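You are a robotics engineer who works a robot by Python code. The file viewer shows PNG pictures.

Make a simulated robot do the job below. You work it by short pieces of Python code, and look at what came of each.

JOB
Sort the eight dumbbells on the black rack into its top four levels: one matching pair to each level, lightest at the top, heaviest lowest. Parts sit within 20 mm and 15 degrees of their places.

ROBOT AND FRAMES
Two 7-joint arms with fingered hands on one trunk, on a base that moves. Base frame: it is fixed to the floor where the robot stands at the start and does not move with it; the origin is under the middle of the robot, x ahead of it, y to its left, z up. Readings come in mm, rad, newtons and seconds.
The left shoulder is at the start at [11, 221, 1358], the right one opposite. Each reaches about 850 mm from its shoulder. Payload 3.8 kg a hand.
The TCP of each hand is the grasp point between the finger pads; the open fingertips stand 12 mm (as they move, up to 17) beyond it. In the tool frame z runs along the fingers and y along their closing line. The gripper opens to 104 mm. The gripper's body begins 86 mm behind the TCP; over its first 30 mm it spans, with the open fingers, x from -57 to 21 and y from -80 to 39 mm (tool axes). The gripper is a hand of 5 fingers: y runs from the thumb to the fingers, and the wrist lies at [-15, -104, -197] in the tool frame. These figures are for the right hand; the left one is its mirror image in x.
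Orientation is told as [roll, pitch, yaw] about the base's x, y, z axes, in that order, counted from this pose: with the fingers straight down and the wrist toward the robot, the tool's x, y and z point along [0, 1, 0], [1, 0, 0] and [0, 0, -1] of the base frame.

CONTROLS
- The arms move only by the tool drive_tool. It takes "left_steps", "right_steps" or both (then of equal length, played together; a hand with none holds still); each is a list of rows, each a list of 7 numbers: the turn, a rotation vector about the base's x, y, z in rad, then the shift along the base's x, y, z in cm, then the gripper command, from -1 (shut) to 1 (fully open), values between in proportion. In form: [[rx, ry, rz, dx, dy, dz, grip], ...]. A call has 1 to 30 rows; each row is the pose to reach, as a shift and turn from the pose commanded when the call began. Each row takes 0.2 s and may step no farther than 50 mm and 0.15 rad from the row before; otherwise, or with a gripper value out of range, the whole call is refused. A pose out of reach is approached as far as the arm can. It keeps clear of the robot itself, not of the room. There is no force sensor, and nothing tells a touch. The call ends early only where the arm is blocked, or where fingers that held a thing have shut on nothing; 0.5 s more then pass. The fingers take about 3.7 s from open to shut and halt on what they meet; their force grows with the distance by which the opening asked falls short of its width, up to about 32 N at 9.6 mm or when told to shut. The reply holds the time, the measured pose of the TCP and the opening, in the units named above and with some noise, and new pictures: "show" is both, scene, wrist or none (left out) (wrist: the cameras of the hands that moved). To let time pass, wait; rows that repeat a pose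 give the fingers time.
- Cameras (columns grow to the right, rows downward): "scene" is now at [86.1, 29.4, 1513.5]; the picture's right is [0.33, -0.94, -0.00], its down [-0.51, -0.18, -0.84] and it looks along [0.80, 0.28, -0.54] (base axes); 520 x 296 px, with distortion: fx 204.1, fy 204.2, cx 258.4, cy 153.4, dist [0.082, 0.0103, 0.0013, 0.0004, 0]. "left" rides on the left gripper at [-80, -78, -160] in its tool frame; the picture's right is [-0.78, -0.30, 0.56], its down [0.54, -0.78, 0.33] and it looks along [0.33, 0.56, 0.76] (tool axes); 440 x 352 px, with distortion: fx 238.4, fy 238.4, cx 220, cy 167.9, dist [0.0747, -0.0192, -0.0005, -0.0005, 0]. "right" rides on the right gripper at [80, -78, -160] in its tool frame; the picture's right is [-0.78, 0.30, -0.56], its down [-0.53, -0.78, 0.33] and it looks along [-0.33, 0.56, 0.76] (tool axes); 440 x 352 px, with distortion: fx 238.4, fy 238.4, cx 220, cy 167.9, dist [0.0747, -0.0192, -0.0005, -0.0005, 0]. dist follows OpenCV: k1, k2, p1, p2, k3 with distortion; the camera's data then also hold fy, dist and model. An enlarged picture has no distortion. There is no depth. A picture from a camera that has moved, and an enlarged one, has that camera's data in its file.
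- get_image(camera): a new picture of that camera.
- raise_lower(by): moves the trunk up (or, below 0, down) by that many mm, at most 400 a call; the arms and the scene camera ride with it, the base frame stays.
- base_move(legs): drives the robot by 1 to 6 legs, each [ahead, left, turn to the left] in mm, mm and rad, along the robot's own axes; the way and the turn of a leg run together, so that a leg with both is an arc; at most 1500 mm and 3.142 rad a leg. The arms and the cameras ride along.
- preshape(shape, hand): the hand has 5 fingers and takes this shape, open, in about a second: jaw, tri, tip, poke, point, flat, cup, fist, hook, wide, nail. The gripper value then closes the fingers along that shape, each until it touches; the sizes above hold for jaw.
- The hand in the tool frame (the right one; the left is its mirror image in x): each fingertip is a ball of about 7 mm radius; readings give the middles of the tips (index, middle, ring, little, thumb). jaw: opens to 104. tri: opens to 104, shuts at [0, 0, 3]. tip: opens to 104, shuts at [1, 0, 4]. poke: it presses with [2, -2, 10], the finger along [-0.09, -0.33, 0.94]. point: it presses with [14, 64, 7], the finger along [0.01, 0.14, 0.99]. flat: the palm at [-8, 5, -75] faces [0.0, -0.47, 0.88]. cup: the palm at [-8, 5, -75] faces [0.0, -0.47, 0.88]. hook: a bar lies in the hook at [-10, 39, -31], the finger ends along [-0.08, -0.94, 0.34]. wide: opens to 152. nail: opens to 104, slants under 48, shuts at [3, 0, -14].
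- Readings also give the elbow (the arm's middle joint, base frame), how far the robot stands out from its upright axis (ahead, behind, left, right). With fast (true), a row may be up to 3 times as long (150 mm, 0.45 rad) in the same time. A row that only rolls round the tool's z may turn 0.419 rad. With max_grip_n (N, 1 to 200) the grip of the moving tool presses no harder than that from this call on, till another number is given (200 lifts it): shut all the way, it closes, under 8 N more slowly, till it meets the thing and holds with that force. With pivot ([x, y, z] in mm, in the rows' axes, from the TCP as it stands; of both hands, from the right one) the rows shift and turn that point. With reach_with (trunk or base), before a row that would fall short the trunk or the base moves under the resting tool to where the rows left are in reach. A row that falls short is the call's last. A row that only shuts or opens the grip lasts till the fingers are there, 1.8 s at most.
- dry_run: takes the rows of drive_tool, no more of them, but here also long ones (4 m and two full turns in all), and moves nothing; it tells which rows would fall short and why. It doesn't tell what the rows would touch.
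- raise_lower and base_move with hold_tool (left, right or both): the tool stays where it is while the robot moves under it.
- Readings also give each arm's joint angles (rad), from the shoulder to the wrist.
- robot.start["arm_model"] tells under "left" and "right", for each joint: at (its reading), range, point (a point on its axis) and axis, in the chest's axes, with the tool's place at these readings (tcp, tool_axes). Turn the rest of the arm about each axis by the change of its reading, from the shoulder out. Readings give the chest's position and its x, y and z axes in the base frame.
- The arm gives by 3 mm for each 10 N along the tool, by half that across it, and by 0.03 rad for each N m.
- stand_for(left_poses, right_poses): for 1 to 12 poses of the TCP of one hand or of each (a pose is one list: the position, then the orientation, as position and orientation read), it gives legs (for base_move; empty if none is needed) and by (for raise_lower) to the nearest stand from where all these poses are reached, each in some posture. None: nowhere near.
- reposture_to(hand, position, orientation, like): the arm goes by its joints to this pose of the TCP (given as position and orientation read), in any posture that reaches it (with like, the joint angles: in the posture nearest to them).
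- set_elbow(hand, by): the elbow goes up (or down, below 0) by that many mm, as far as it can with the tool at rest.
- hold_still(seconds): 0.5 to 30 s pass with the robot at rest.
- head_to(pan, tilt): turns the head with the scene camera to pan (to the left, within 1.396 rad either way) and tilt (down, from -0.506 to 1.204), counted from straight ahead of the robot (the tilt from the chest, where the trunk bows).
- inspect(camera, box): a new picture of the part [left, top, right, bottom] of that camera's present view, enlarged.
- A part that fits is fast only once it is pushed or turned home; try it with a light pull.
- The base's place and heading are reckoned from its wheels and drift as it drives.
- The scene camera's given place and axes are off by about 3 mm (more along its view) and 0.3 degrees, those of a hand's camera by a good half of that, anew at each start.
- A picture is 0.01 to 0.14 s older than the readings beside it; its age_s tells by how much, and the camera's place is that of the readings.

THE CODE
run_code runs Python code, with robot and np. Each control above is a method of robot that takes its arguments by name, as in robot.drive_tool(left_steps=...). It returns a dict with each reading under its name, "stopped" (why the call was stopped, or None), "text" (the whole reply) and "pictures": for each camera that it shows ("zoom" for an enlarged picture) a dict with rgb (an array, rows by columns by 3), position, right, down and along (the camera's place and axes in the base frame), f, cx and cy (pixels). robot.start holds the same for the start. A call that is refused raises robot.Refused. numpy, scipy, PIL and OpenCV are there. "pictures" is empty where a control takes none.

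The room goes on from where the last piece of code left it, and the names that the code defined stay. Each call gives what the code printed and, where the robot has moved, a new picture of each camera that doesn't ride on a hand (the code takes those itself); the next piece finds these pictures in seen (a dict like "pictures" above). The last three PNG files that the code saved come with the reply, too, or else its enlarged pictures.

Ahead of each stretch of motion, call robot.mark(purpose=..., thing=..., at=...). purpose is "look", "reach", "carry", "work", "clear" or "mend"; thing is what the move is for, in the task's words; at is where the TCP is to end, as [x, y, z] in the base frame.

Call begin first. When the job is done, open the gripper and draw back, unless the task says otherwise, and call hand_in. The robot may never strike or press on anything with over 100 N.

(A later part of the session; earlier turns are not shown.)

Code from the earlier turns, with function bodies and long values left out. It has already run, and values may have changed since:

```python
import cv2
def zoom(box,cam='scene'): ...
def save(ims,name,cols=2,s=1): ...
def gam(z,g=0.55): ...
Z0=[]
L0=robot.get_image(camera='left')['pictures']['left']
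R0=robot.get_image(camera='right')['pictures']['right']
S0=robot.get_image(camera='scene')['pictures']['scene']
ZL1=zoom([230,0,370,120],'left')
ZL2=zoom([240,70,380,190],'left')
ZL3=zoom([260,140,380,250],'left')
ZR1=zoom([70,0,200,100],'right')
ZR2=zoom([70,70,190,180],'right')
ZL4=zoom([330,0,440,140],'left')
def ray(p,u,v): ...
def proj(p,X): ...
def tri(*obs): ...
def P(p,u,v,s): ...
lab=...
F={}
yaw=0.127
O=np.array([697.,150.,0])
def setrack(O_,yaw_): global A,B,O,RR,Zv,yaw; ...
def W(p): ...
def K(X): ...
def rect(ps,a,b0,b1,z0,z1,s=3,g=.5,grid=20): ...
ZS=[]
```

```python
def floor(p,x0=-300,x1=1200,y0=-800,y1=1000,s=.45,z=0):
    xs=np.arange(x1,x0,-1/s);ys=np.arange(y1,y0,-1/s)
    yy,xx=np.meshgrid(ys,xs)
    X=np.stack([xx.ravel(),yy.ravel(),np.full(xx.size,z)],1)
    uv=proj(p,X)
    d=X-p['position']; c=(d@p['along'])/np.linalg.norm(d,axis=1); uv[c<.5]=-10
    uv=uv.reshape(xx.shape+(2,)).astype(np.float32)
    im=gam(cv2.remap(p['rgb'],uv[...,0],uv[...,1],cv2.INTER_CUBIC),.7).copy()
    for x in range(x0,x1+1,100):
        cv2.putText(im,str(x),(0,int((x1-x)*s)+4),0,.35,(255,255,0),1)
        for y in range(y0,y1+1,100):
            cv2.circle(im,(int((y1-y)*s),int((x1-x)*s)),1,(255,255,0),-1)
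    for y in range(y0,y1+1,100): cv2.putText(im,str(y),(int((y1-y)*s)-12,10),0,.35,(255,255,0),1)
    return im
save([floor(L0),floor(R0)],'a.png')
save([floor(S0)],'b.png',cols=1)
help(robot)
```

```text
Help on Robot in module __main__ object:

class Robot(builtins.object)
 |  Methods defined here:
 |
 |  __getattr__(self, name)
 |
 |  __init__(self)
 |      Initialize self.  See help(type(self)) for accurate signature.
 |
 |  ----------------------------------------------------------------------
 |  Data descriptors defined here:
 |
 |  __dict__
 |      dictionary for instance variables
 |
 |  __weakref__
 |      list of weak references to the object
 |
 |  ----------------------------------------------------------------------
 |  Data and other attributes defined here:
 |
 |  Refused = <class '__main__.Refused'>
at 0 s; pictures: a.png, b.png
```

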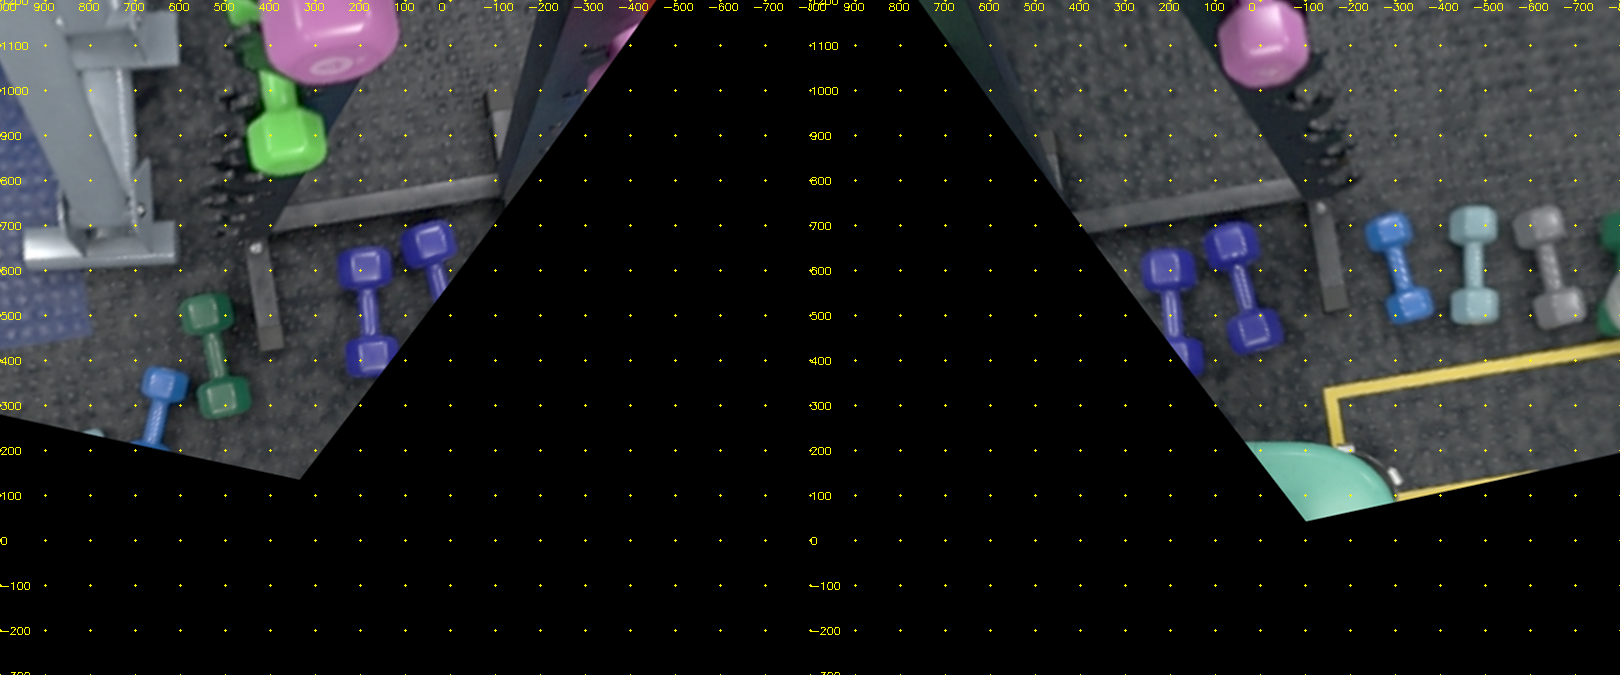

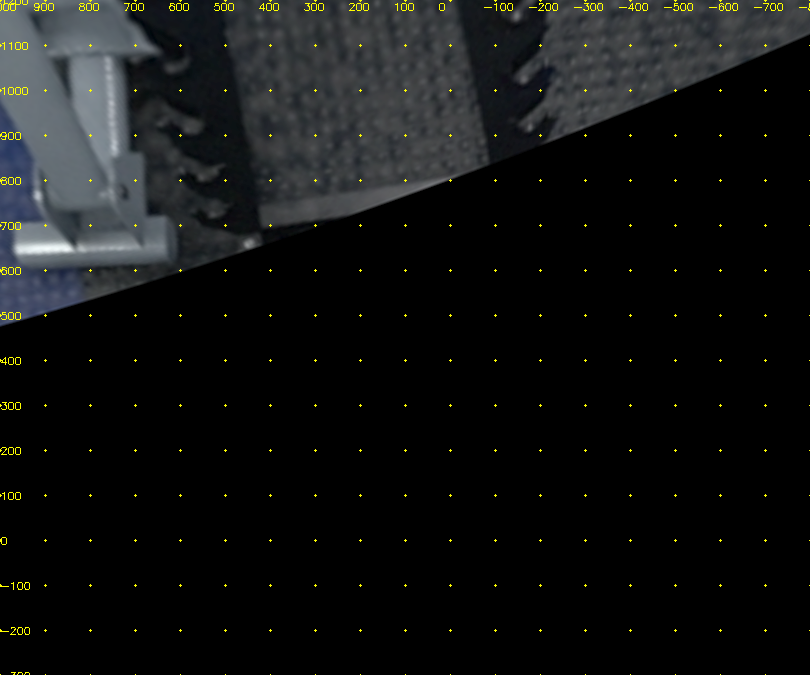

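```python
from scipy.spatial.transform import Rotation as Rot
from scipy.optimize import least_squares
R0m=np.array([[0,1,0],[1,0,0],[0,0,-1.]]).T
def o2R(o): return Rot.from_euler('xyz',o).as_matrix()@R0m
def R2o(R): return Rot.from_matrix(R@R0m.T).as_euler('xyz')
AM=robot.start['arm_model']
def rotm(ax,t):
    ax=ax/np.linalg.norm(ax);Kx=np.array([[0,-ax[2],ax[1]],[ax[2],0,-ax[0]],[-ax[1],ax[0],0]])
    return np.eye(3)+np.sin(t)*Kx+(1-np.cos(t))*Kx@Kx
def fk(h,q,full=False):
    m=AM[h];R=np.eye(3);t=np.zeros(3);pts=[];axs=[]
    for i in range(7):
        p=np.array(m['point'][i]);a=np.array(m['axis'][i])
        pts.append(R@p+t);axs.append(R@a)
        Ri=rotm(a,q[i]-m['at'][i]);t=t+R@(p-Ri@p);R=R@Ri
    out=(R@np.array(m['tcp'])+t,R@np.array(m['tool_axes']).T)
    return out+(np.array(pts),np.array(axs)) if full else out
for h in('left','right'):
    p,R,pts,axs=fk(h,np.zeros(7),True);print(p);print(np.round(R,2).tolist());print(np.c_[pts,axs])
def frame(z,y):
    z=np.array(z,float);z/=np.linalg.norm(z);y=np.array(y,float);y=y-z*(y@z);y/=np.linalg.norm(y)
    return np.stack([np.cross(y,z),y,z],1)
def pose(pk,Rk): return [float(v) for v in list(W(pk))+list(R2o(RR@Rk))]
for z,b in((1370,80),(1177,135),(1065,155),(906,172)):
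  for sl in (0,30):
    for up in(1,-1):
        Rk=frame([np.sin(np.radians(sl)),-np.cos(np.radians(sl)),0],[0,0,up])
        r=robot.stand_for(left_poses=[pose([105,b,z],Rk)])
        print(z,sl,up,r['text'][:300])
```

```text
[   4.5  206.1 -840. ]
[[0.0, 0.8, -0.6], [1.0, -0.0, 0.0], [0.0, -0.6, -0.8]]
[[  39.8  152.     0.3    0.    -1.     0. ]
 [  39.8  221.     0.3    1.     0.     0. ]
 [  39.8  221.   -87.3   -0.    -0.     1. ]
 [  69.3  221.  -291.7   -0.    -1.    -0. ]
 [  39.8  221.  -396.7   -0.    -0.     1. ]
 [  39.8  221.  -619.7   -0.    -1.     0. ]
 [  39.8  221.  -674.7    0.     0.     1. ]]
[   4.7 -206.1 -840. ]
[[-0.0, 0.8, -0.6], [1.0, 0.0, 0.0], [0.0, -0.6, -0.8]]
[[  39.8 -152.1    0.3    0.    -1.     0. ]
 [  39.7 -221.2    0.4   -1.     0.    -0. ]
 [  39.8 -221.2  -87.3    0.    -0.    -1. ]
 [  69.4 -221.1 -291.6   -0.    -1.    -0. ]
 [  39.8 -221.1 -396.6    0.     0.    -1. ]
 [  39.9 -221.1 -619.6   -0.    -1.    -0. ]
 [  39.9 -221.1 -674.6    0.     0.    -1. ]]
code8:28: UserWarning: Gimbal lock detected. Setting third angle to zero since it is not possible to uniquely determine all angles.
  r=robot.stand_for(left_poses=[pose([105,b,z],Rk)])
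1370 0 1 legs: [[1125.0, 75.0, 0.0]]
by: 0.0
1370 0 -1 legs: [[1125.0, 75.0, 0.0]]
by: 0.0
1370 30 1 legs: [[75.0, 0.0, 0.0], [0.0, 0.0, -0.524]]
by: -100.0
1370 30 -1 legs: [[75.0, 0.0, 0.0], [0.0, 0.0, -1.047]]
by: 0.0
1177 0 1 legs: [[1125.0, 150.0, 0.0]]
by: 0.0
1177 0 -1 legs: [[1125.0, 75.0, 0.0]]
by: 0.0
1177 30 1 legs: [[75.0, 75.0, 0.0], [0.0, 0.0, -0.262]]
by: -300.0
1177 30 -1 legs: [[75.0, 75.0, 0.0], [0.0, 0.0, -0.262]]
by: -200.0
1065 0 1 legs: [[75.0, 75.0, 0.0], [0.0, 0.0, -0.262]]
by: -400.0
1065 0 -1 legs: [[1125.0, 75.0, 0.0]]
by: 0.0
1065 30 1 legs: [[75.0, 75.0, 0.0]]
by: -400.0
1065 30 -1 legs: [[75.0, 75.0, 0.0], [0.0, 0.0, -0.262]]
by: -300.0
906 0 1 legs: [[75.0, 75.0, 0.0], [0.0, 0.0, -0.262]]
by: -400.0
906 0 -1 legs: [[75.0, 75.0, 0.0], [0.0, 0.0, -0.262]]
by: -400.0
906 30 1 legs: [[75.0, 75.0, 0.0], [0.0, 0.0, -0.262]]
by: -400.0
906 30 -1 legs: [[75.0, 75.0, 0.0]]
by: -400.0
at 0 s; pictures: scene
```

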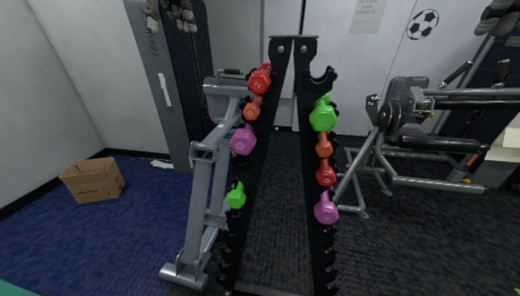

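```python
import warnings,time;warnings.filterwarnings('ignore')
t0=time.time()
Rw=frame([0.7965,0,-0.6046],[0.6046,0,0.7965])
for z in (1380,1260,1160,1060,960,860):
    out=[]
    for x in (800,840,880,920,960,1000):
        r=robot.stand_for(left_poses=[[x,221,z]+[float(v) for v in R2o(Rw)]])
        out.append((x,r.get('legs'),r.get('by')))
        if r.get('legs')!=[]: break
    print(z,out,time.time()-t0)
```

```text
1380 [(800, [[75.0, 0.0, 0.0]], 0.0)] 0.2632331848144531
1260 [(800, [[75.0, 0.0, 0.0]], 0.0)] 0.44810938835144043
1160 [(800, [[75.0, 0.0, 0.0]], -100.0)] 0.606513500213623
1060 [(800, [], -300.0), (840, [[75.0, 0.0, 0.0]], -200.0)] 0.9589009284973145
960 [(800, [], -300.0), (840, [], -400.0), (880, [[75.0, 0.0, 0.0]], -300.0)] 1.6112604141235352
860 [(800, [], -400.0), (840, [], -400.0), (880, [[75.0, 0.0, 0.0]], -400.0)] 2.313460111618042
at 0 s; pictures: scene
```

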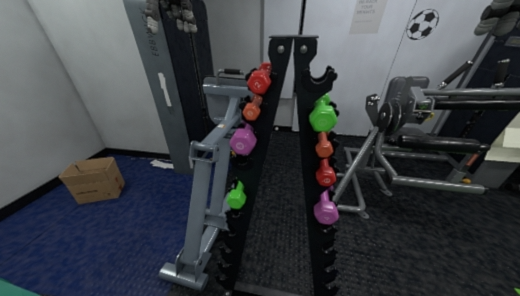

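```python
Rw=frame([0.884,0,-0.467],[0.467,0,0.884])
for z in (1358,1258,1158,1058,958):
    lo,hi=740,1000;by=None
    for i in range(7):
        x=(lo+hi)/2
        r=robot.stand_for(left_poses=[[x,221,z]+[float(v) for v in R2o(Rw)]])
        if r.get('legs')==[]: lo=x;by=r['by']
        else: hi=x
    print(z,lo,by)
st=robot.start
def row_to(h,st,p,R,g):
    p0=np.array(st[h+'_position']);R0_=o2R(st[h+'_orientation'])
    return [float(v) for v in list(Rot.from_matrix(R@R0_.T).as_rotvec())+list((np.array(p)-p0)/10)+[g]]
for x in (780,800,820,840,860):
    print(x,robot.dry_run(left_steps=[row_to('left',st,[x,221,1358],Rw,1)])['text'])
```

```text
1358 740 None
1258 746.09375 -100.0
1158 772.5 -200.0
1058 811.09375 -300.0
958 857.8125 -400.0
780 left hand would fall short: row 1 (row 1: joint 1, 2 at its end (1 is at the shoulder); short by 8.0 mm and 0.017 rad; another posture of the arm reaches the last pose; with reach_with the robot looks for a place from which the rows are in reach)
left fingertips at the last pose, as now bent (base frame): [[809.0, 215.0, 1408.0], [811.0, 232.0, 1408.0], [808.0, 249.0, 1411.0], [789.0, 264.0, 1417.0], [754.0, 221.0, 1305.0]]
800 left hand would fall short: row 1 (row 1: joint 1, 2 at its end (1 is at the shoulder); short by 25.0 mm and 0.07 rad; another posture of the arm reaches the last pose; with reach_with the robot looks for a place from which the rows are in reach)
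left fingertips at the last pose, as now bent (base frame): [[829.0, 215.0, 1408.0], [831.0, 232.0, 1408.0], [828.0, 249.0, 1411.0], [809.0, 264.0, 1417.0], [774.0, 221.0, 1305.0]]
820 left hand would fall short: row 1 (row 1: joint 1, 2 at its end (1 is at the shoulder); short by 43.0 mm and 0.122 rad; another posture of the arm reaches the last pose; with reach_with the robot looks for a place from which the rows are in reach)
left fingertips at the last pose, as now bent (base frame): [[849.0, 215.0, 1408.0], [851.0, 232.0, 1408.0], [848.0, 249.0, 1411.0], [829.0, 264.0, 1417.0], [794.0, 221.0, 1305.0]]
840 left hand would fall short: row 1 (row 1: joint 1, 2 at its end (1 is at the shoulder); short by 62.0 mm and 0.175 rad; another posture of the arm reaches the last pose; with reach_with the robot looks for a place from which the rows are in reach)
left fingertips at the last pose, as now bent (base frame): [[869.0, 215.0, 1408.0], [871.0, 232.0, 1408.0], [868.0, 249.0, 1411.0], [849.0, 264.0, 1417.0], [814.0, 221.0, 1305.0]]
860 left hand would fall short: row 1 (row 1: joint 1, 2 at its end (1 is at the shoulder); short by 83.0 mm and 0.227 rad; the last pose is in reach with the trunk moved by -50.0 mm; with reach_with the robot looks for a place from which the rows are in reach)
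left fingertips at the last pose, as now bent (base frame): [[889.0, 215.0, 1408.0], [891.0, 232.0, 1408.0], [888.0, 249.0, 1411.0], [869.0, 264.0, 1417.0], [834.0, 221.0, 1305.0]]
at 0 s; pictures: scene
```

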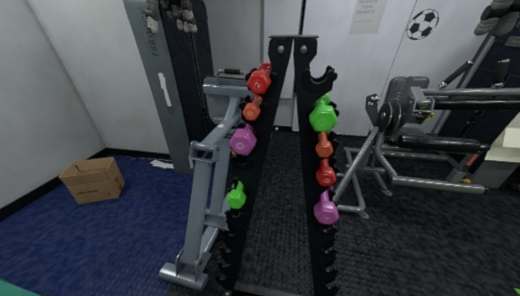

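```python
def rectg(ps,org,eu,ev,u0,u1,v0,v1,s=4,g=.5,grid=20):
    us=np.arange(u0,u1,1/s);vs=np.arange(v1,v0,-1/s)
    uu,vv=np.meshgrid(us,vs)
    X=W(np.array(org,float)+uu.reshape(-1,1)*np.array(eu)+vv.reshape(-1,1)*np.array(ev))
    acc=np.zeros(uu.shape+(3,));w=np.zeros(uu.shape)
    for p in ps:
        uv=proj(p,X).reshape(uu.shape+(2,)).astype(np.float32)
        h,wd=p['rgb'].shape[:2]
        m=(uv[...,0]>1)&(uv[...,0]<wd-2)&(uv[...,1]>1)&(uv[...,1]<h-2)
        acc+=cv2.remap(p['rgb'],uv[...,0],uv[...,1],cv2.INTER_CUBIC)*m[...,None];w+=m
    im=gam(acc/np.maximum(w,1)[...,None],g).copy()
    for u in range(int(np.ceil(u0/grid))*grid,int(u1)+1,grid):
        x=int(round((u-u0)*s));cv2.putText(im,str(u),(x-12,10),0,.35,(255,255,0),1)
        for v in range(int(np.ceil(v0/grid))*grid,int(v1)+1,grid):
            cv2.circle(im,(x,int(round((v1-v)*s))),1,(255,255,0),-1)
    for v in range(int(np.ceil(v0/grid))*grid,int(v1)+1,grid): cv2.putText(im,str(v),(0,int((v1-v)*s)+4),0,.35,(255,255,0),1)
    return im
def axview(ps,c,s=4):
    c=np.array([0,c[1],c[2]]);d=K(ps[0]['position'])-c;d[0]=0;d/=np.linalg.norm(d)
    return rectg(ps,c,[1,0,0],np.cross(d,[1,0,0]),-140,200,-60,60,s)
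save([axview([ZL1],K(F['L1'])),axview([ZR1],K(F['R2']))],'a.png',cols=1)
save([rect(ZS,K(F[k])[0]+10,K(F[k])[1]-55,K(F[k])[1]+55,F[k][2]-55,F[k][2]+55,4,.8,10) for k in ['L1','L2','L3','L5','R2','R3','R4','R5']],'b.png',cols=4)
save([rect([ZL1,ZL2,ZL3,ZL4],65,20,200,1150,1480,2.5),rect(ZS,65,20,200,1150,1480,2.5),rect(ZS,65,-200,-20,1150,1480,2.5),rect([ZR1,ZR2],65,-200,-20,1150,1480,2.5)],'c.png',cols=4)
```

```text
at 0 s; pictures: a.png, b.png, c.png
```

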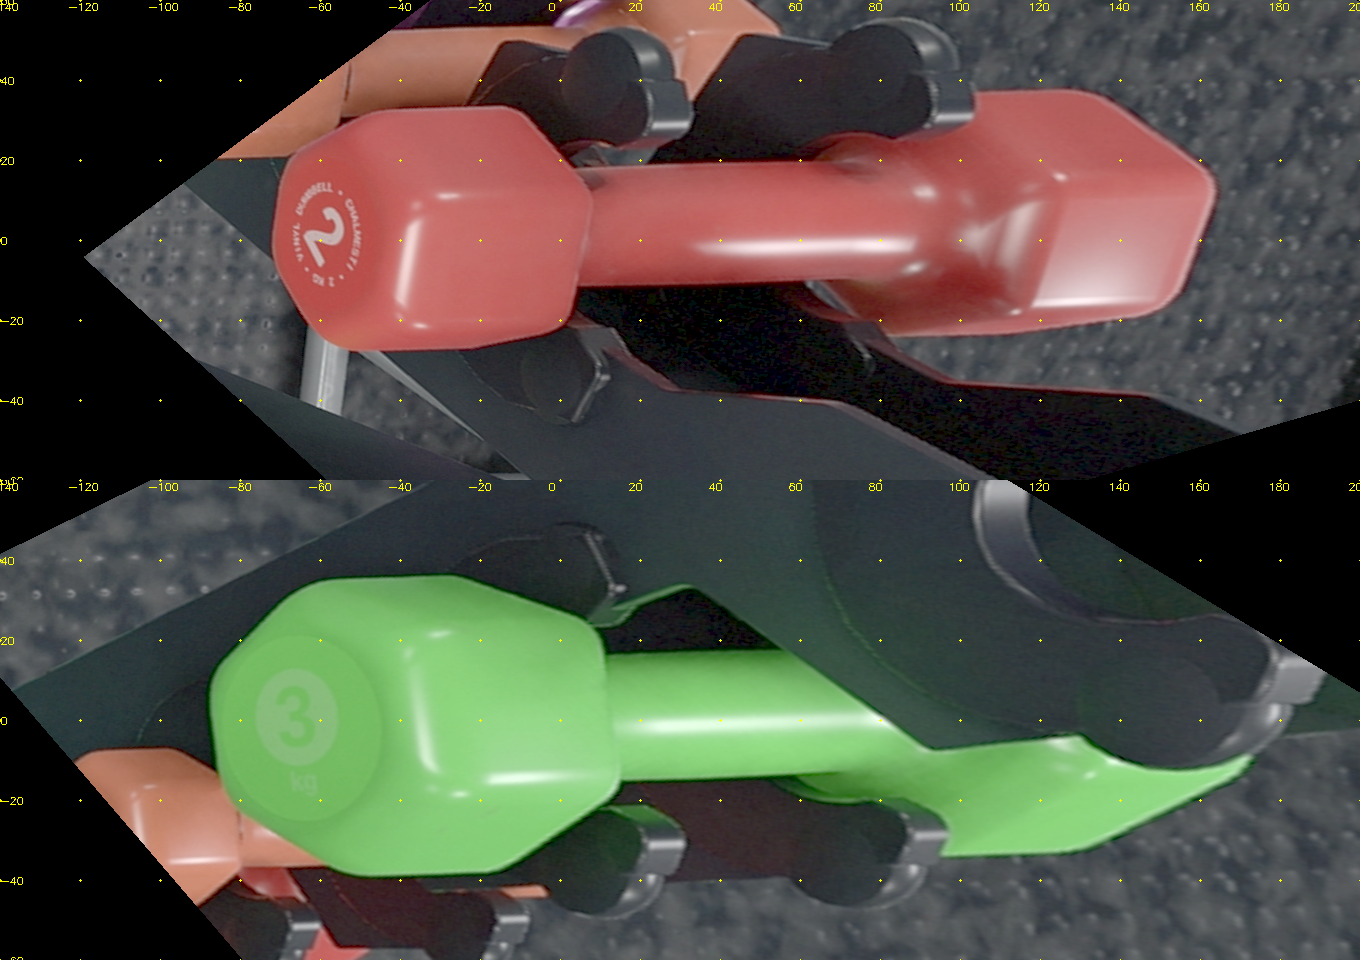

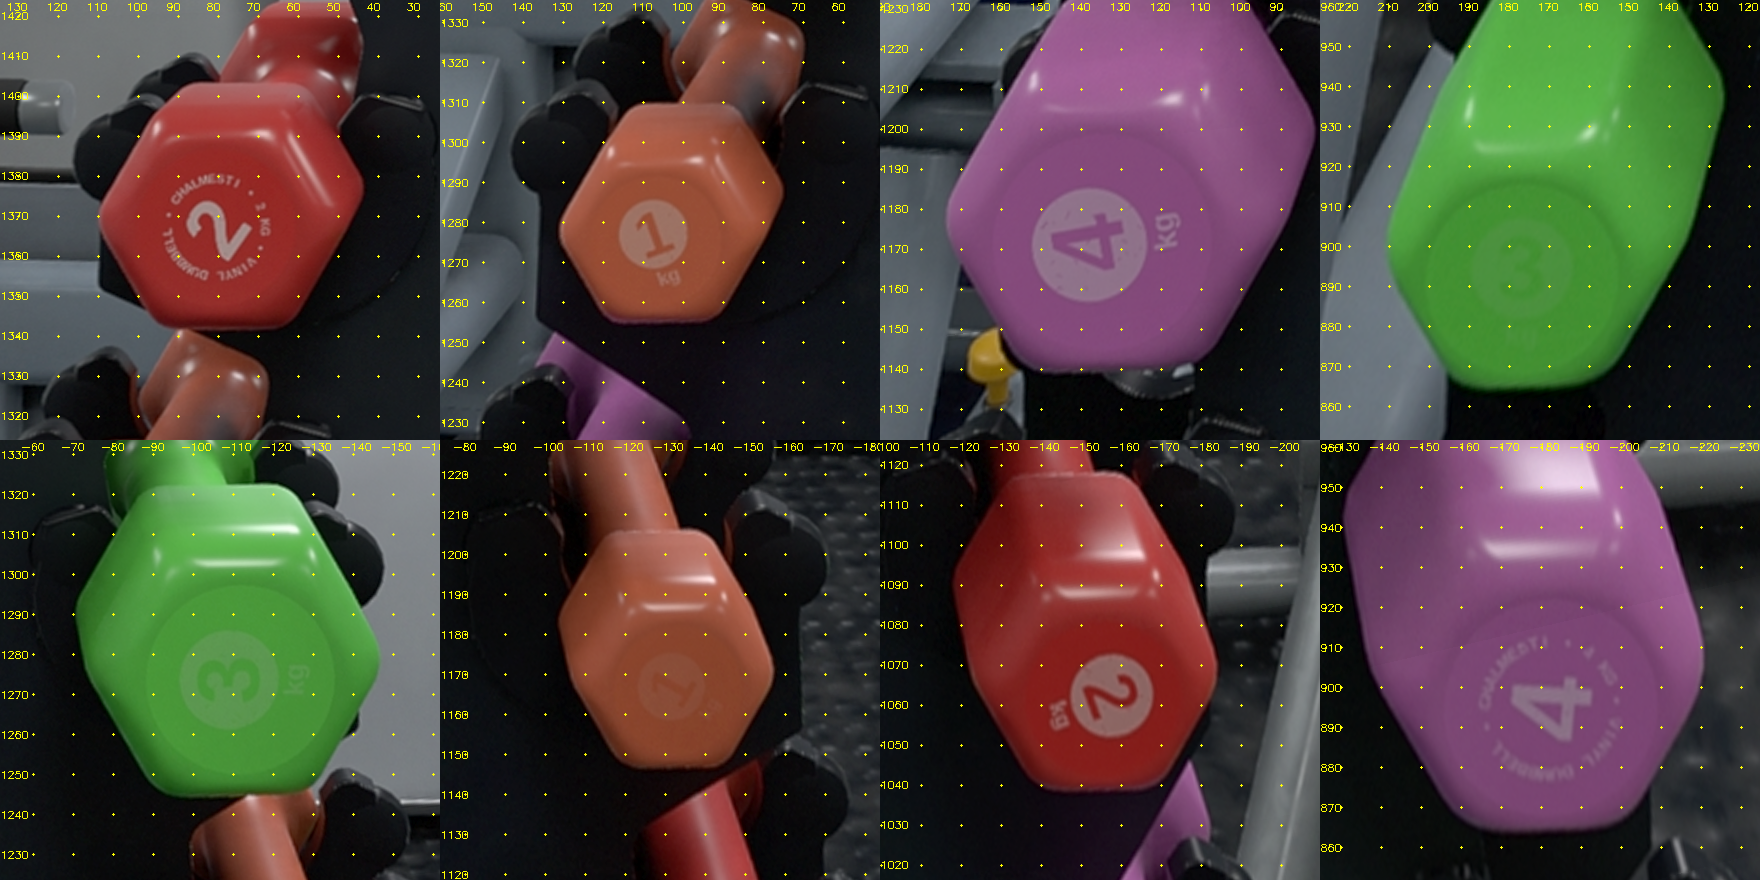

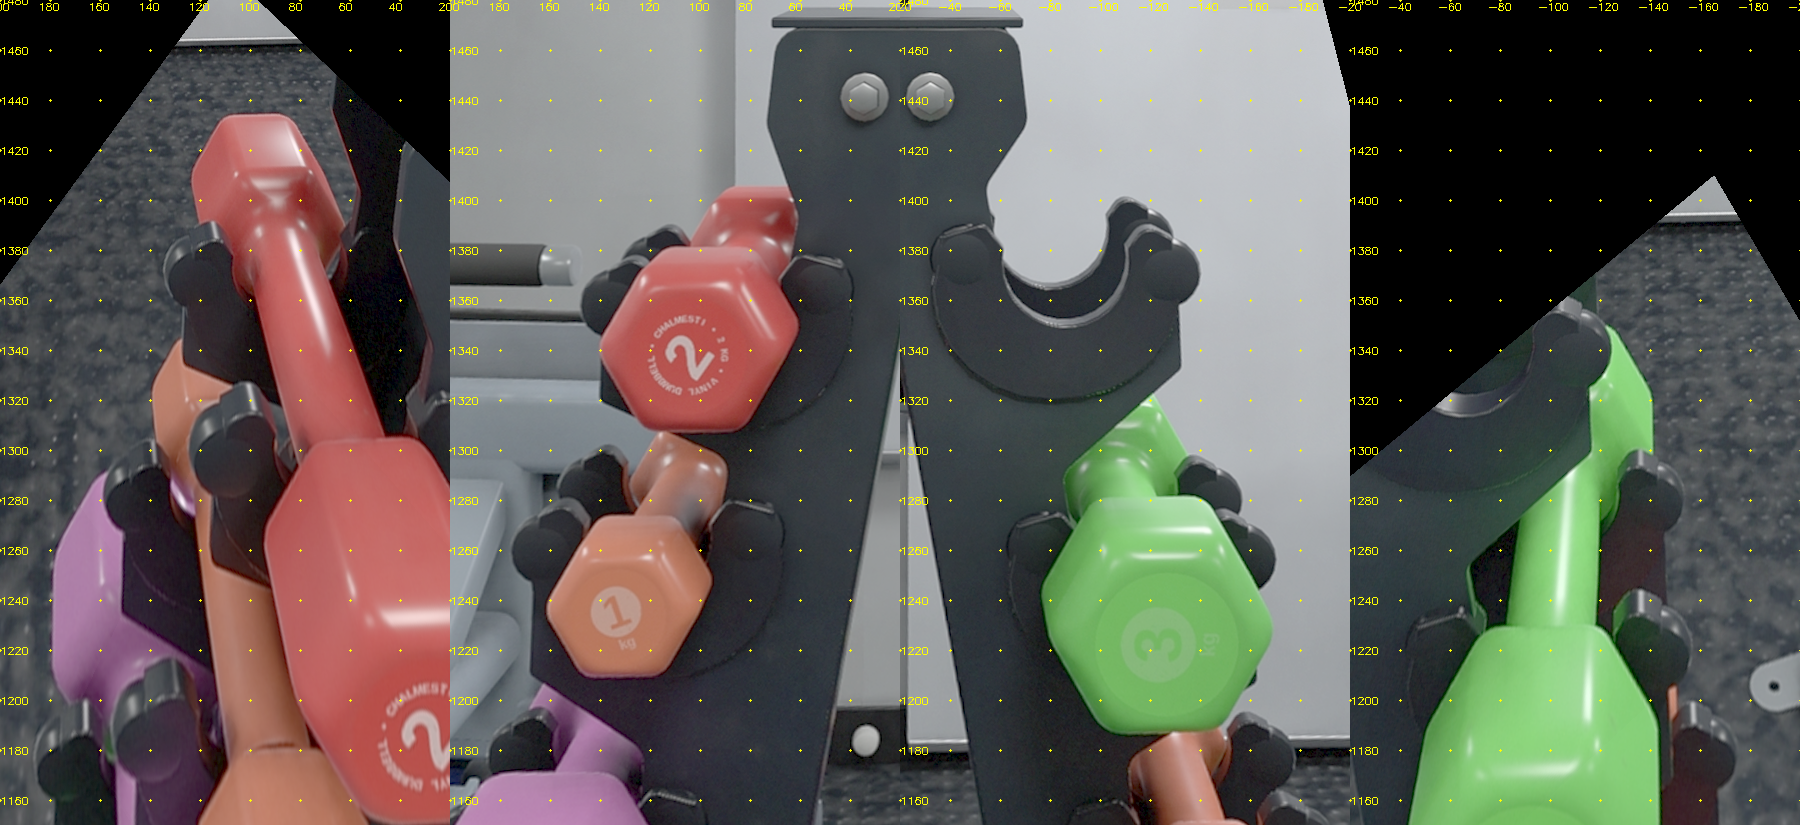

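```python
from scipy.spatial import ConvexHull
COL={'L1':'red','L2':'orange','L3':'purple','L5':'green','R2':'green','R3':'orange','R4':'red','R5':'purple'}
# half length, head length, apothem, chamfer length, end radius ratio, handle radius
DIM={'orange':[81,37,23,7,.72,13],'red':[91,46,28,9,.72,14.5],'green':[100,54,33,10,.72,16],'purple':[105,60,37,11,.72,17]}
def cmask(p,c):
    im=cv2.GaussianBlur(p['rgb'],(0,0),.7).astype(float);r,g,b=im[...,0],im[...,1],im[...,2]
    if c=='green': m=(g-np.maximum(r,b)>22)&(g>45)
    elif c=='purple': m=(np.minimum(r,b)-g>14)&(r>40)&(r>.75*b)
    else:
        m=(r-np.maximum(g,b)>25)&(r>48)
        h=(g-b)/np.maximum(r-b,1)
        m&=(h<.11) if c=='red' else (h>=.11)
    return cv2.morphologyEx(m.astype(np.uint8),cv2.MORPH_OPEN,np.ones((3,3)))
def dbparts(d):
    hl,L,ap,ch,er,rh=d;rr=.25*ap
    ang=np.array([k*60+t for k in range(6) for t in(-30,-10,10,30)])*np.pi/180;cen=np.repeat(np.arange(6)*np.pi/3,4)
    hx=np.c_[np.cos(cen),np.sin(cen)]*(ap-rr)/np.cos(np.pi/6)+rr*np.c_[np.cos(ang),np.sin(ang)]
    t=np.arange(18)*np.pi/9;ci=np.c_[np.cos(t),np.sin(t)]
    ring=lambda a,q:np.c_[np.full(len(q),a),q]
    head=np.vstack([ring(hl,ci*ap*er),ring(hl-ch,hx),ring(hl-L+ch,hx),ring(hl-L,ci*ap*er)])
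    return [head*[-1,1,1],np.vstack([ring(L-hl,ci*rh),ring(hl-L,ci*rh)]),head]
def dbR(x): return Rot.from_euler('xyz',np.radians([x[5],x[4],x[3]])).as_matrix()
def hulls(p,x,d):
    R=dbR(x);out=[]
    for q in dbparts(d):
        uv=proj(p,W(q@R.T+x[:3]));out.append(uv[ConvexHull(uv).vertices])
    return out
def sdist(hs,pts):
    o=[]
    for h in hs:
        e=np.roll(h,-1,0)-h;n=np.c_[e[:,1],-e[:,0]];n/=np.linalg.norm(n,axis=1)[:,None]+1e-12
        o.append((pts@n.T-(h*n).sum(1)).max(1))
    return np.min(o,0)
def edgepts(p,c,x,d,tol=9,step=4):
    m=cmask(p,c);cs,_=cv2.findContours(m,cv2.RETR_EXTERNAL,cv2.CHAIN_APPROX_NONE)
    cs=[q[:,0] for q in cs if len(q)>30]
    if not cs: return None
    q=np.vstack(cs).astype(float);h,w=m.shape
    q=q[(q[:,0]>2)&(q[:,0]<w-3)&(q[:,1]>2)&(q[:,1]<h-3)][::step]
    sc=((W(x[:3])-p['position'])@p['along'])/p['f']
    q=q[np.abs(sdist(hulls(p,x,d),q)*sc)<tol]
    return (p,q,sc) if len(q)>5 else None
def resid(E,x,d):
    r=np.concatenate([(sdist(hulls(p,x,d),q)+.4)*sc for p,q,sc in E])
    c=np.where(r>0,2.,.5)
    return np.sign(r)*c*np.sqrt(np.log1p((r/c)**2))
def overlay(p,items,s=1,g=.6):
    im=cv2.resize(gam(p,g),None,fx=s,fy=s,interpolation=cv2.INTER_CUBIC)
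    for x,d in items:
        for h in hulls(p,x,d): cv2.polylines(im,[np.round(((h+.5)*s-.5)*8).astype(np.int32)],True,(0,255,255),1,cv2.LINE_AA,3)
    return im
DB={k:np.array([33,K(F[k])[1],F[k][2],0,0,0.]) for k in COL}
VW={'L1':[Z0[0],ZL1],'L2':[Z0[2],Z0[0],ZL2],'L3':[Z0[2],Z0[4],ZL2],'L5':[Z0[6],ZL3],'R2':[Z0[3],Z0[1],ZR1,ZL4],'R3':[Z0[3],Z0[5],ZR2,ZL4],'R4':[Z0[5],ZR2,ZL4],'R5':[Z0[7],ZR2,ZL4]}
for c in DIM:
    ks=[k for k in COL if COL[k]==c];d0=np.array(DIM[c],float)
    for tol in (9,4):
        E={k:[e for e in(edgepts(p,c,DB[k],DIM[c],tol) for p in VW[k]) if e] for k in ks}
        def f(v):
            d=v[12:];return np.concatenate([resid(E[k],v[6*i:6*i+6],d) for i,k in enumerate(ks)]+[(d-d0)*[.3,.3,.3,.5,30,.5],(v[[0,6]]-33)*.3,v[[3,4,5,9,10,11]]*.5])
        s=least_squares(f,np.r_[DB[ks[0]],DB[ks[1]],DIM[c]],diff_step=None,x_scale=[1]*16+[.02,1],max_nfev=40)
        DB[ks[0]],DB[ks[1]],DIM[c]=s.x[:6],s.x[6:12],s.x[12:]
    print(c,np.round(DIM[c],2).tolist());[print(' ',k,DB[k]) for k in ks]
it=[(DB[k],DIM[COL[k]]) for k in DB]
save([overlay(p,it,1.3) for p in (ZL1,ZL2,ZL3,ZL4,ZR1,ZR2)],'a.png',cols=3)
save([overlay(p,it,1) for p in Z0],'b.png',cols=3)
```

```text
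orange [83.99, 43.31, 23.65, 7.43, 0.77, 13.95]
  L2 [  36.1  107.7 1276.3    1.6    1.1    0.1]
  R3 [  36.6 -129.  1172.5    1.    -1.    -2.9]
red [93.4, 49.75, 28.62, 8.59, 0.76, 15.03]
  L1 [  34.2   83.6 1368.     1.9   -0.4    2. ]
  R4 [  35.9 -150.7 1071.1    1.1   -2.2   -2.9]
green [100.12, 54.71, 34.73, 10.96, 0.83, 15.76]
  L5 [ 33.1 176.7 901.9   1.5  -1.4  -1.3]
  R2 [  35.7 -105.3 1279.5    2.5   -2.1   -1.9]
purple [106.27, 60.56, 38.83, 10.3, 0.76, 18.33]
  L3 [  31.6  135.4 1179.7    1.7   -1.9    0.1]
  R5 [  34.9 -178.8  910.6   -0.7   -2.5   -3.1]
at 0 s; pictures: a.png, b.png
```

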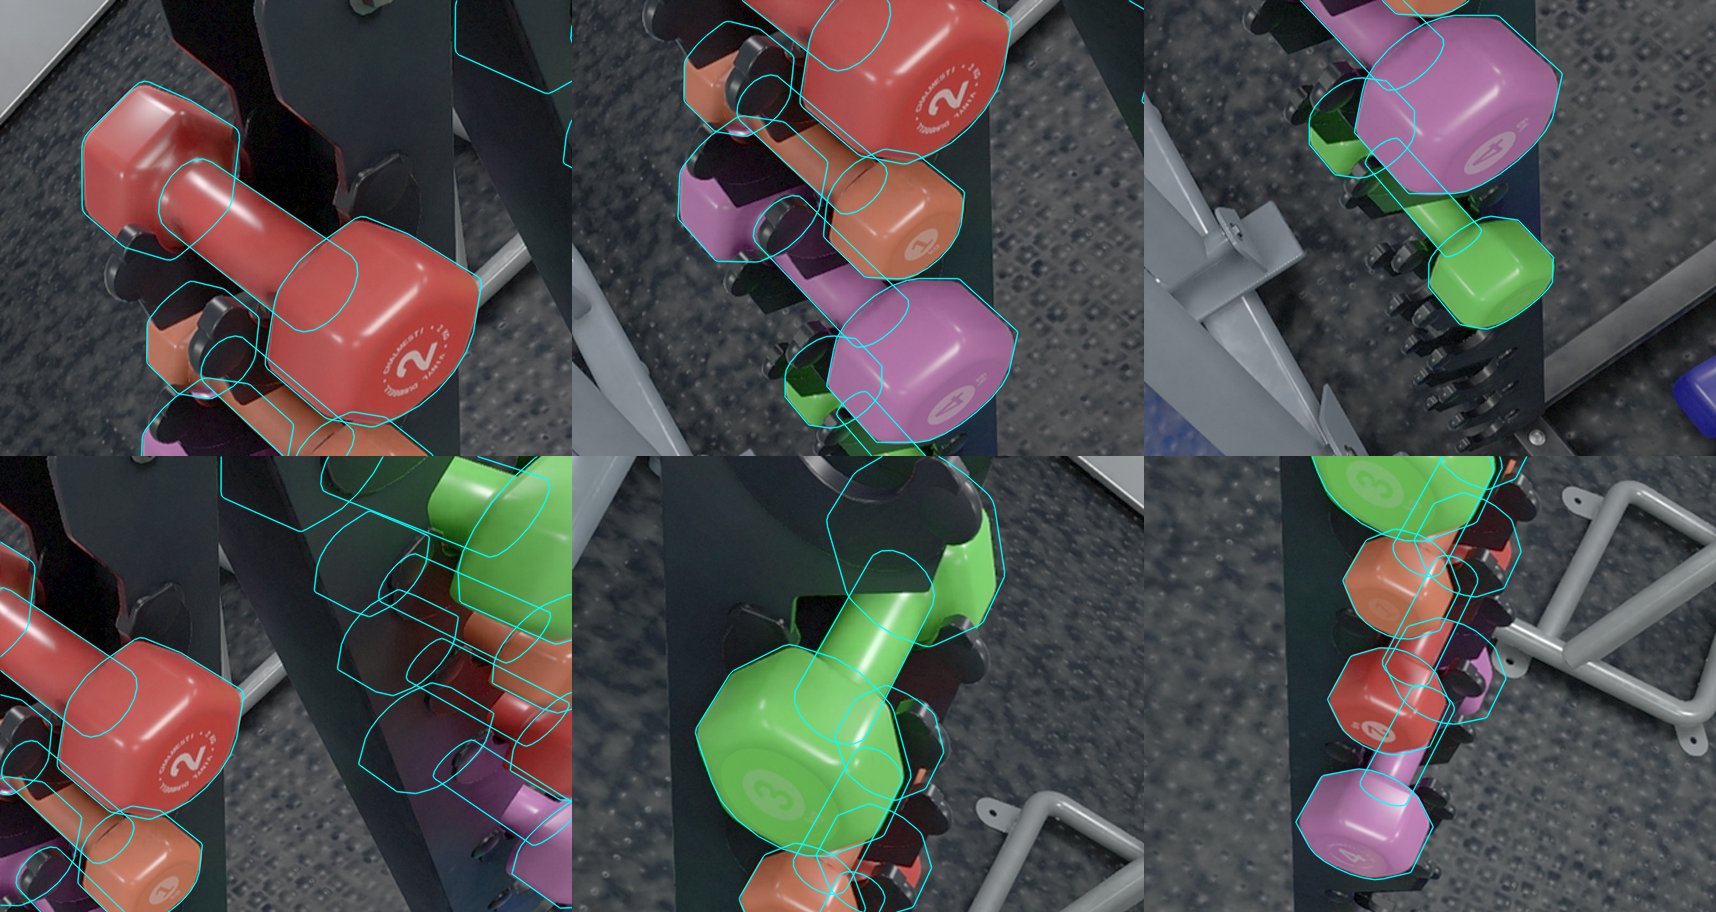

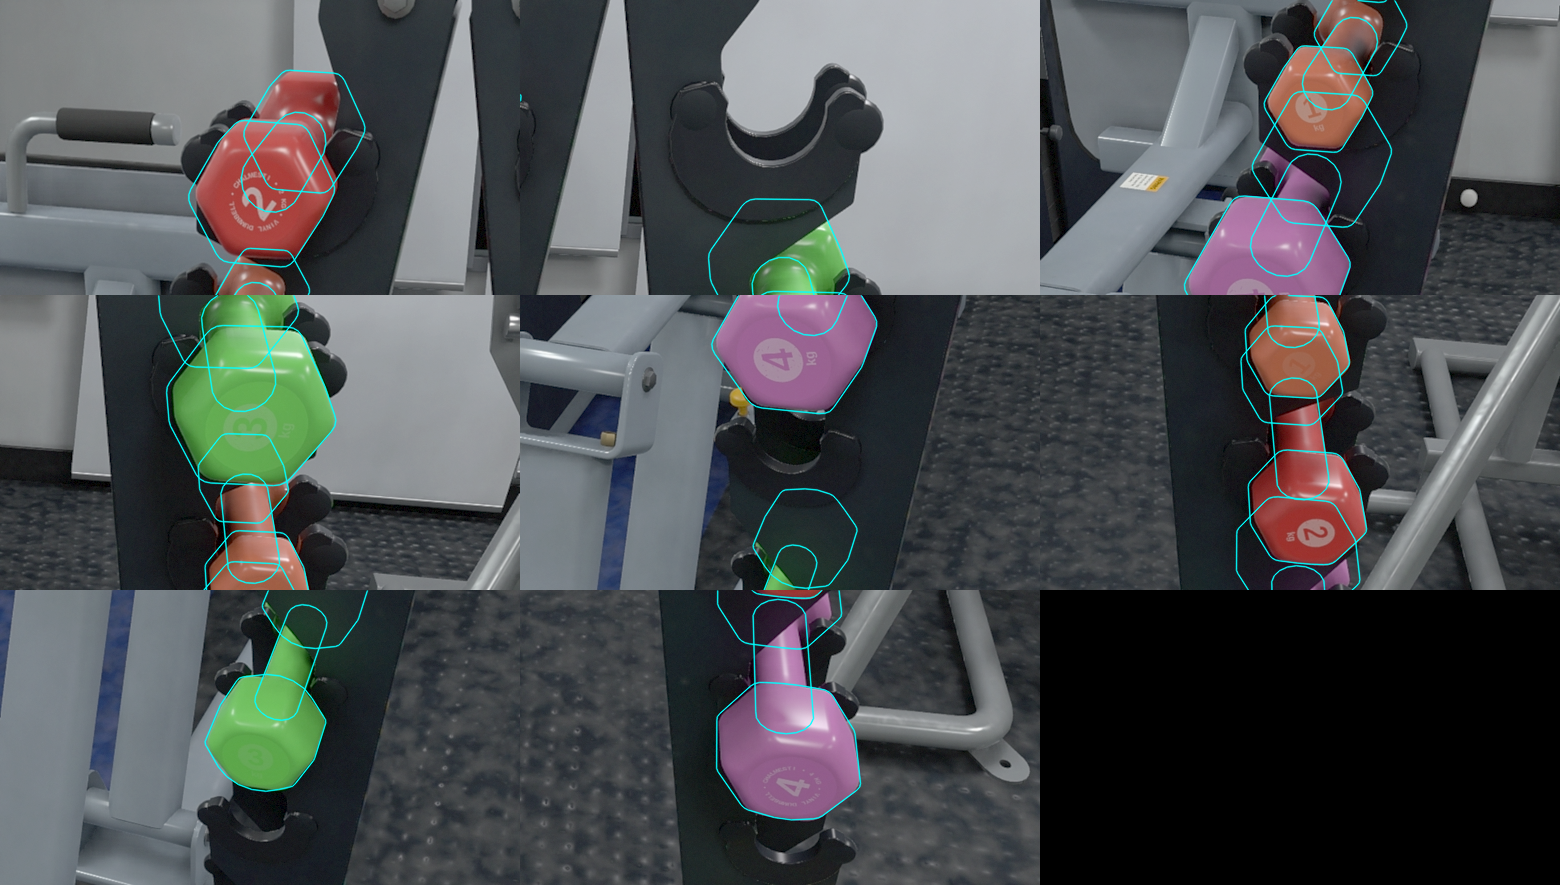

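```python
DBw={k:(W(DB[k][:3]),RR@dbR(DB[k])) for k in DB}
setrack([697.,148.,0],0.15)
for k in DB:
    DB[k][:3]=K(DBw[k][0]);DB[k][3]-=np.degrees(.023);print(k,DB[k],K(F[k]))
X,e=tri(P(S0,612,452,3),P(L0,415,358,2));print('bench bracket',X,K(X),e)
X,e=tri(P(S0,1152,345,3),P(R0,1415-880,97,2));print('machine disc',X,K(X),e)
robot.mark(purpose='look',thing='floor between the base and the black rack',at=[float(v) for v in robot.start['right_position']])
st=robot.head_to(pan=0.3,tilt=1.15)
S1=st['pictures']['scene']
save([gam(S1,.6)],'a.png',cols=1,s=3)
save([floor(S1,-300,900,-600,900,s=.8)],'b.png',cols=1)
print(S1['position'])
```

```text
L1 [  36.4   84.8 1368.     0.6   -0.4    2. ] [ -56.8   82.9 1368.9]
L2 [  38.9  108.8 1276.3    0.3    1.1    0.1] [ -45.   108.7 1280.5]
L3 [  35.   136.6 1179.7    0.4   -1.9    0.1] [ -70.3  138.9 1177.2]
L5 [ 37.5 177.9 901.9   0.2  -1.4  -1.3] [-64.3 175.7 906.5]
R2 [  33.6 -104.1 1279.5    1.2   -2.1   -1.9] [ -68.5 -103.2 1278.6]
R3 [  34.  -127.8 1172.5   -0.4   -1.    -2.9] [ -50.6 -125.6 1173.6]
R4 [  32.7 -149.5 1071.1   -0.2   -2.2   -2.9] [ -60.9 -151.5 1071.1]
R5 [  31.1 -177.6  910.6   -2.    -2.5   -3.1] [ -72.7 -176.2  906.8]
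bench bracket [1021.3  722.8  828.6] [406.6 519.9 828.6] 0.24905235044344168
machine disc [1997.9 -415.6  838. ] [1202.1 -751.6  838. ] 1.0831676362032168
[  58.1   17.7 1468.6]
at 1 s; pictures: scene, a.png, b.png
```

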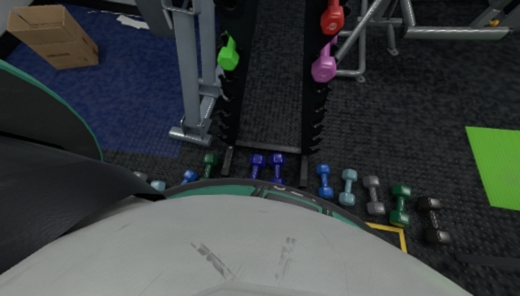

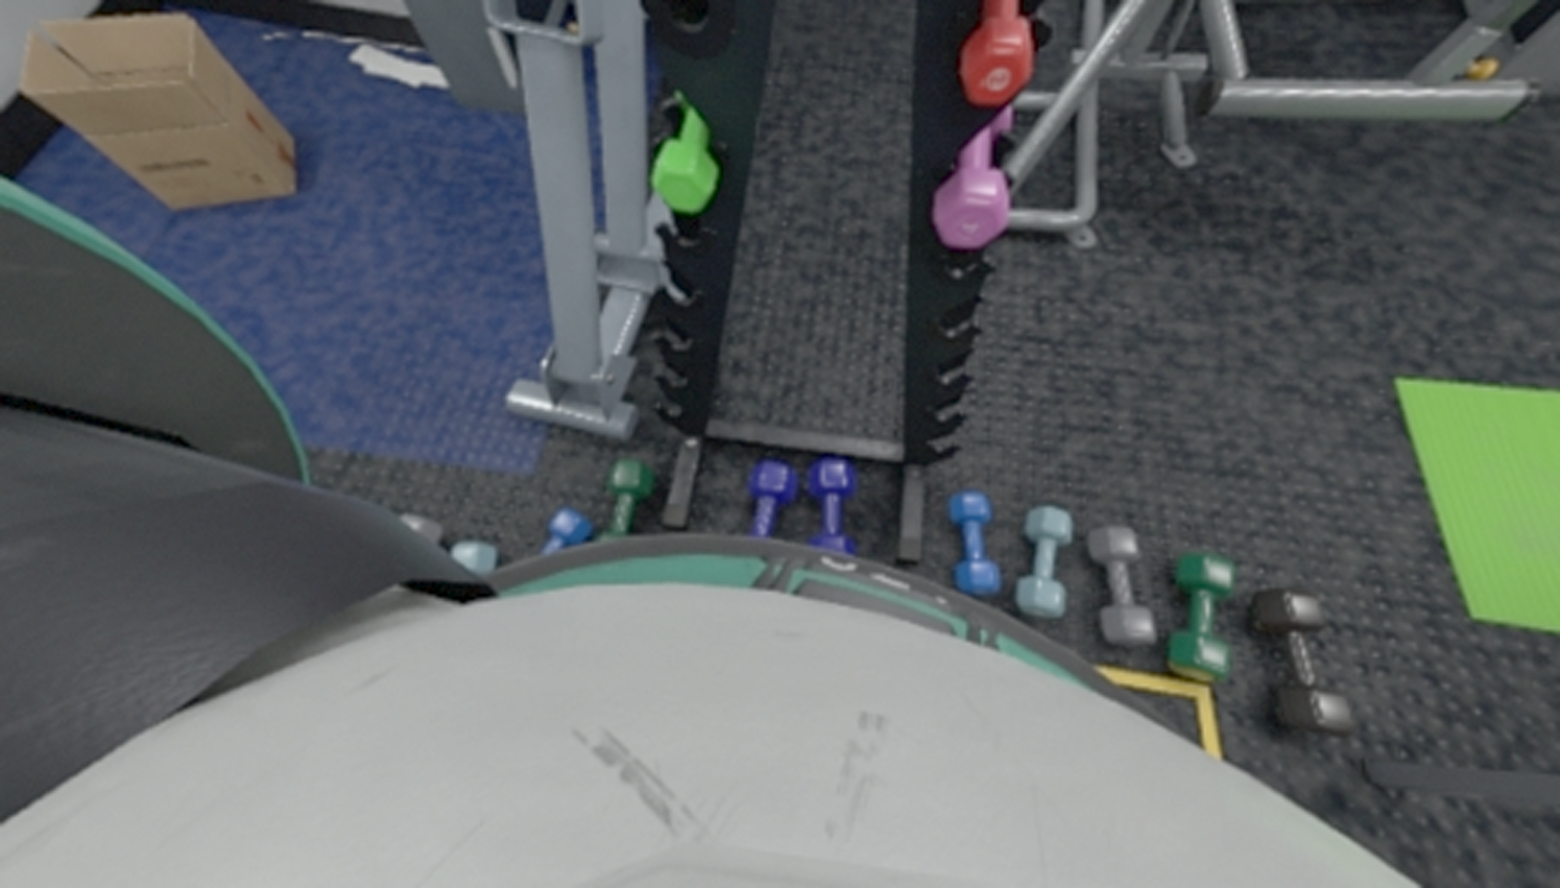

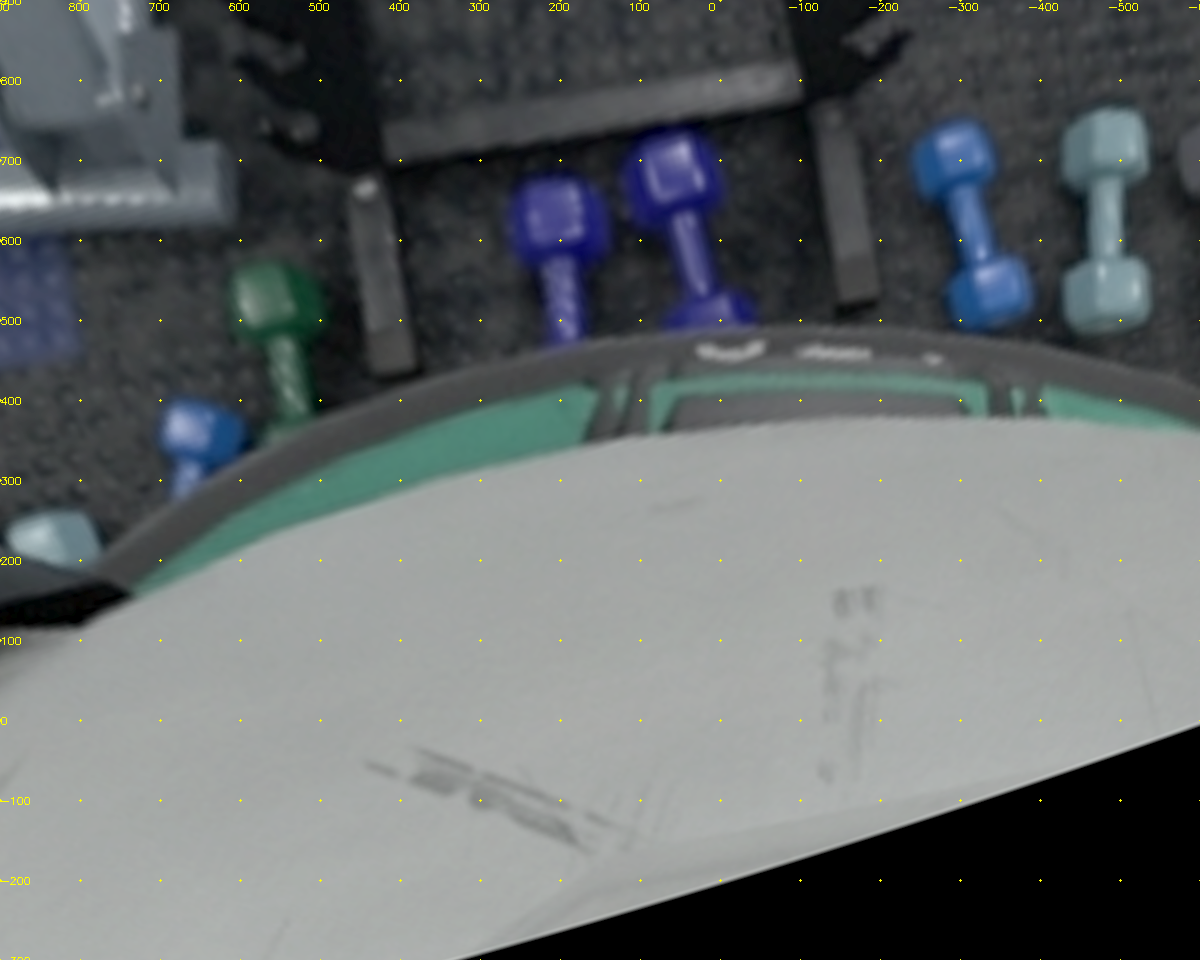

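```python
def toolview(p,st,h,x=0,s=4,g=.7,y0=-130,y1=100,z0=-150,z1=40):
    R=RR.T@o2R(st[h+'_orientation']);c=K(st[h+'_position'])
    return rectg(p if isinstance(p,list) else [p],c+R[:,0]*x,R[:,2],R[:,1],z0,z1,y0,y1,s,g,10 if s>4 else 20)
zb=zoom([0,250,110,352],'right')
zs=[zoom(b,'right') for b in([150,200,330,350],[200,100,350,220],[280,100,440,350])]
save([toolview(zs,st,'right',0),toolview(zs,st,'right',10)],'a.png')
save([gam(zb),floor(zb,-100,500,-500,200,s=1.2)],'b.png')
```

```text
at 1 s; pictures: a.png, b.png
```

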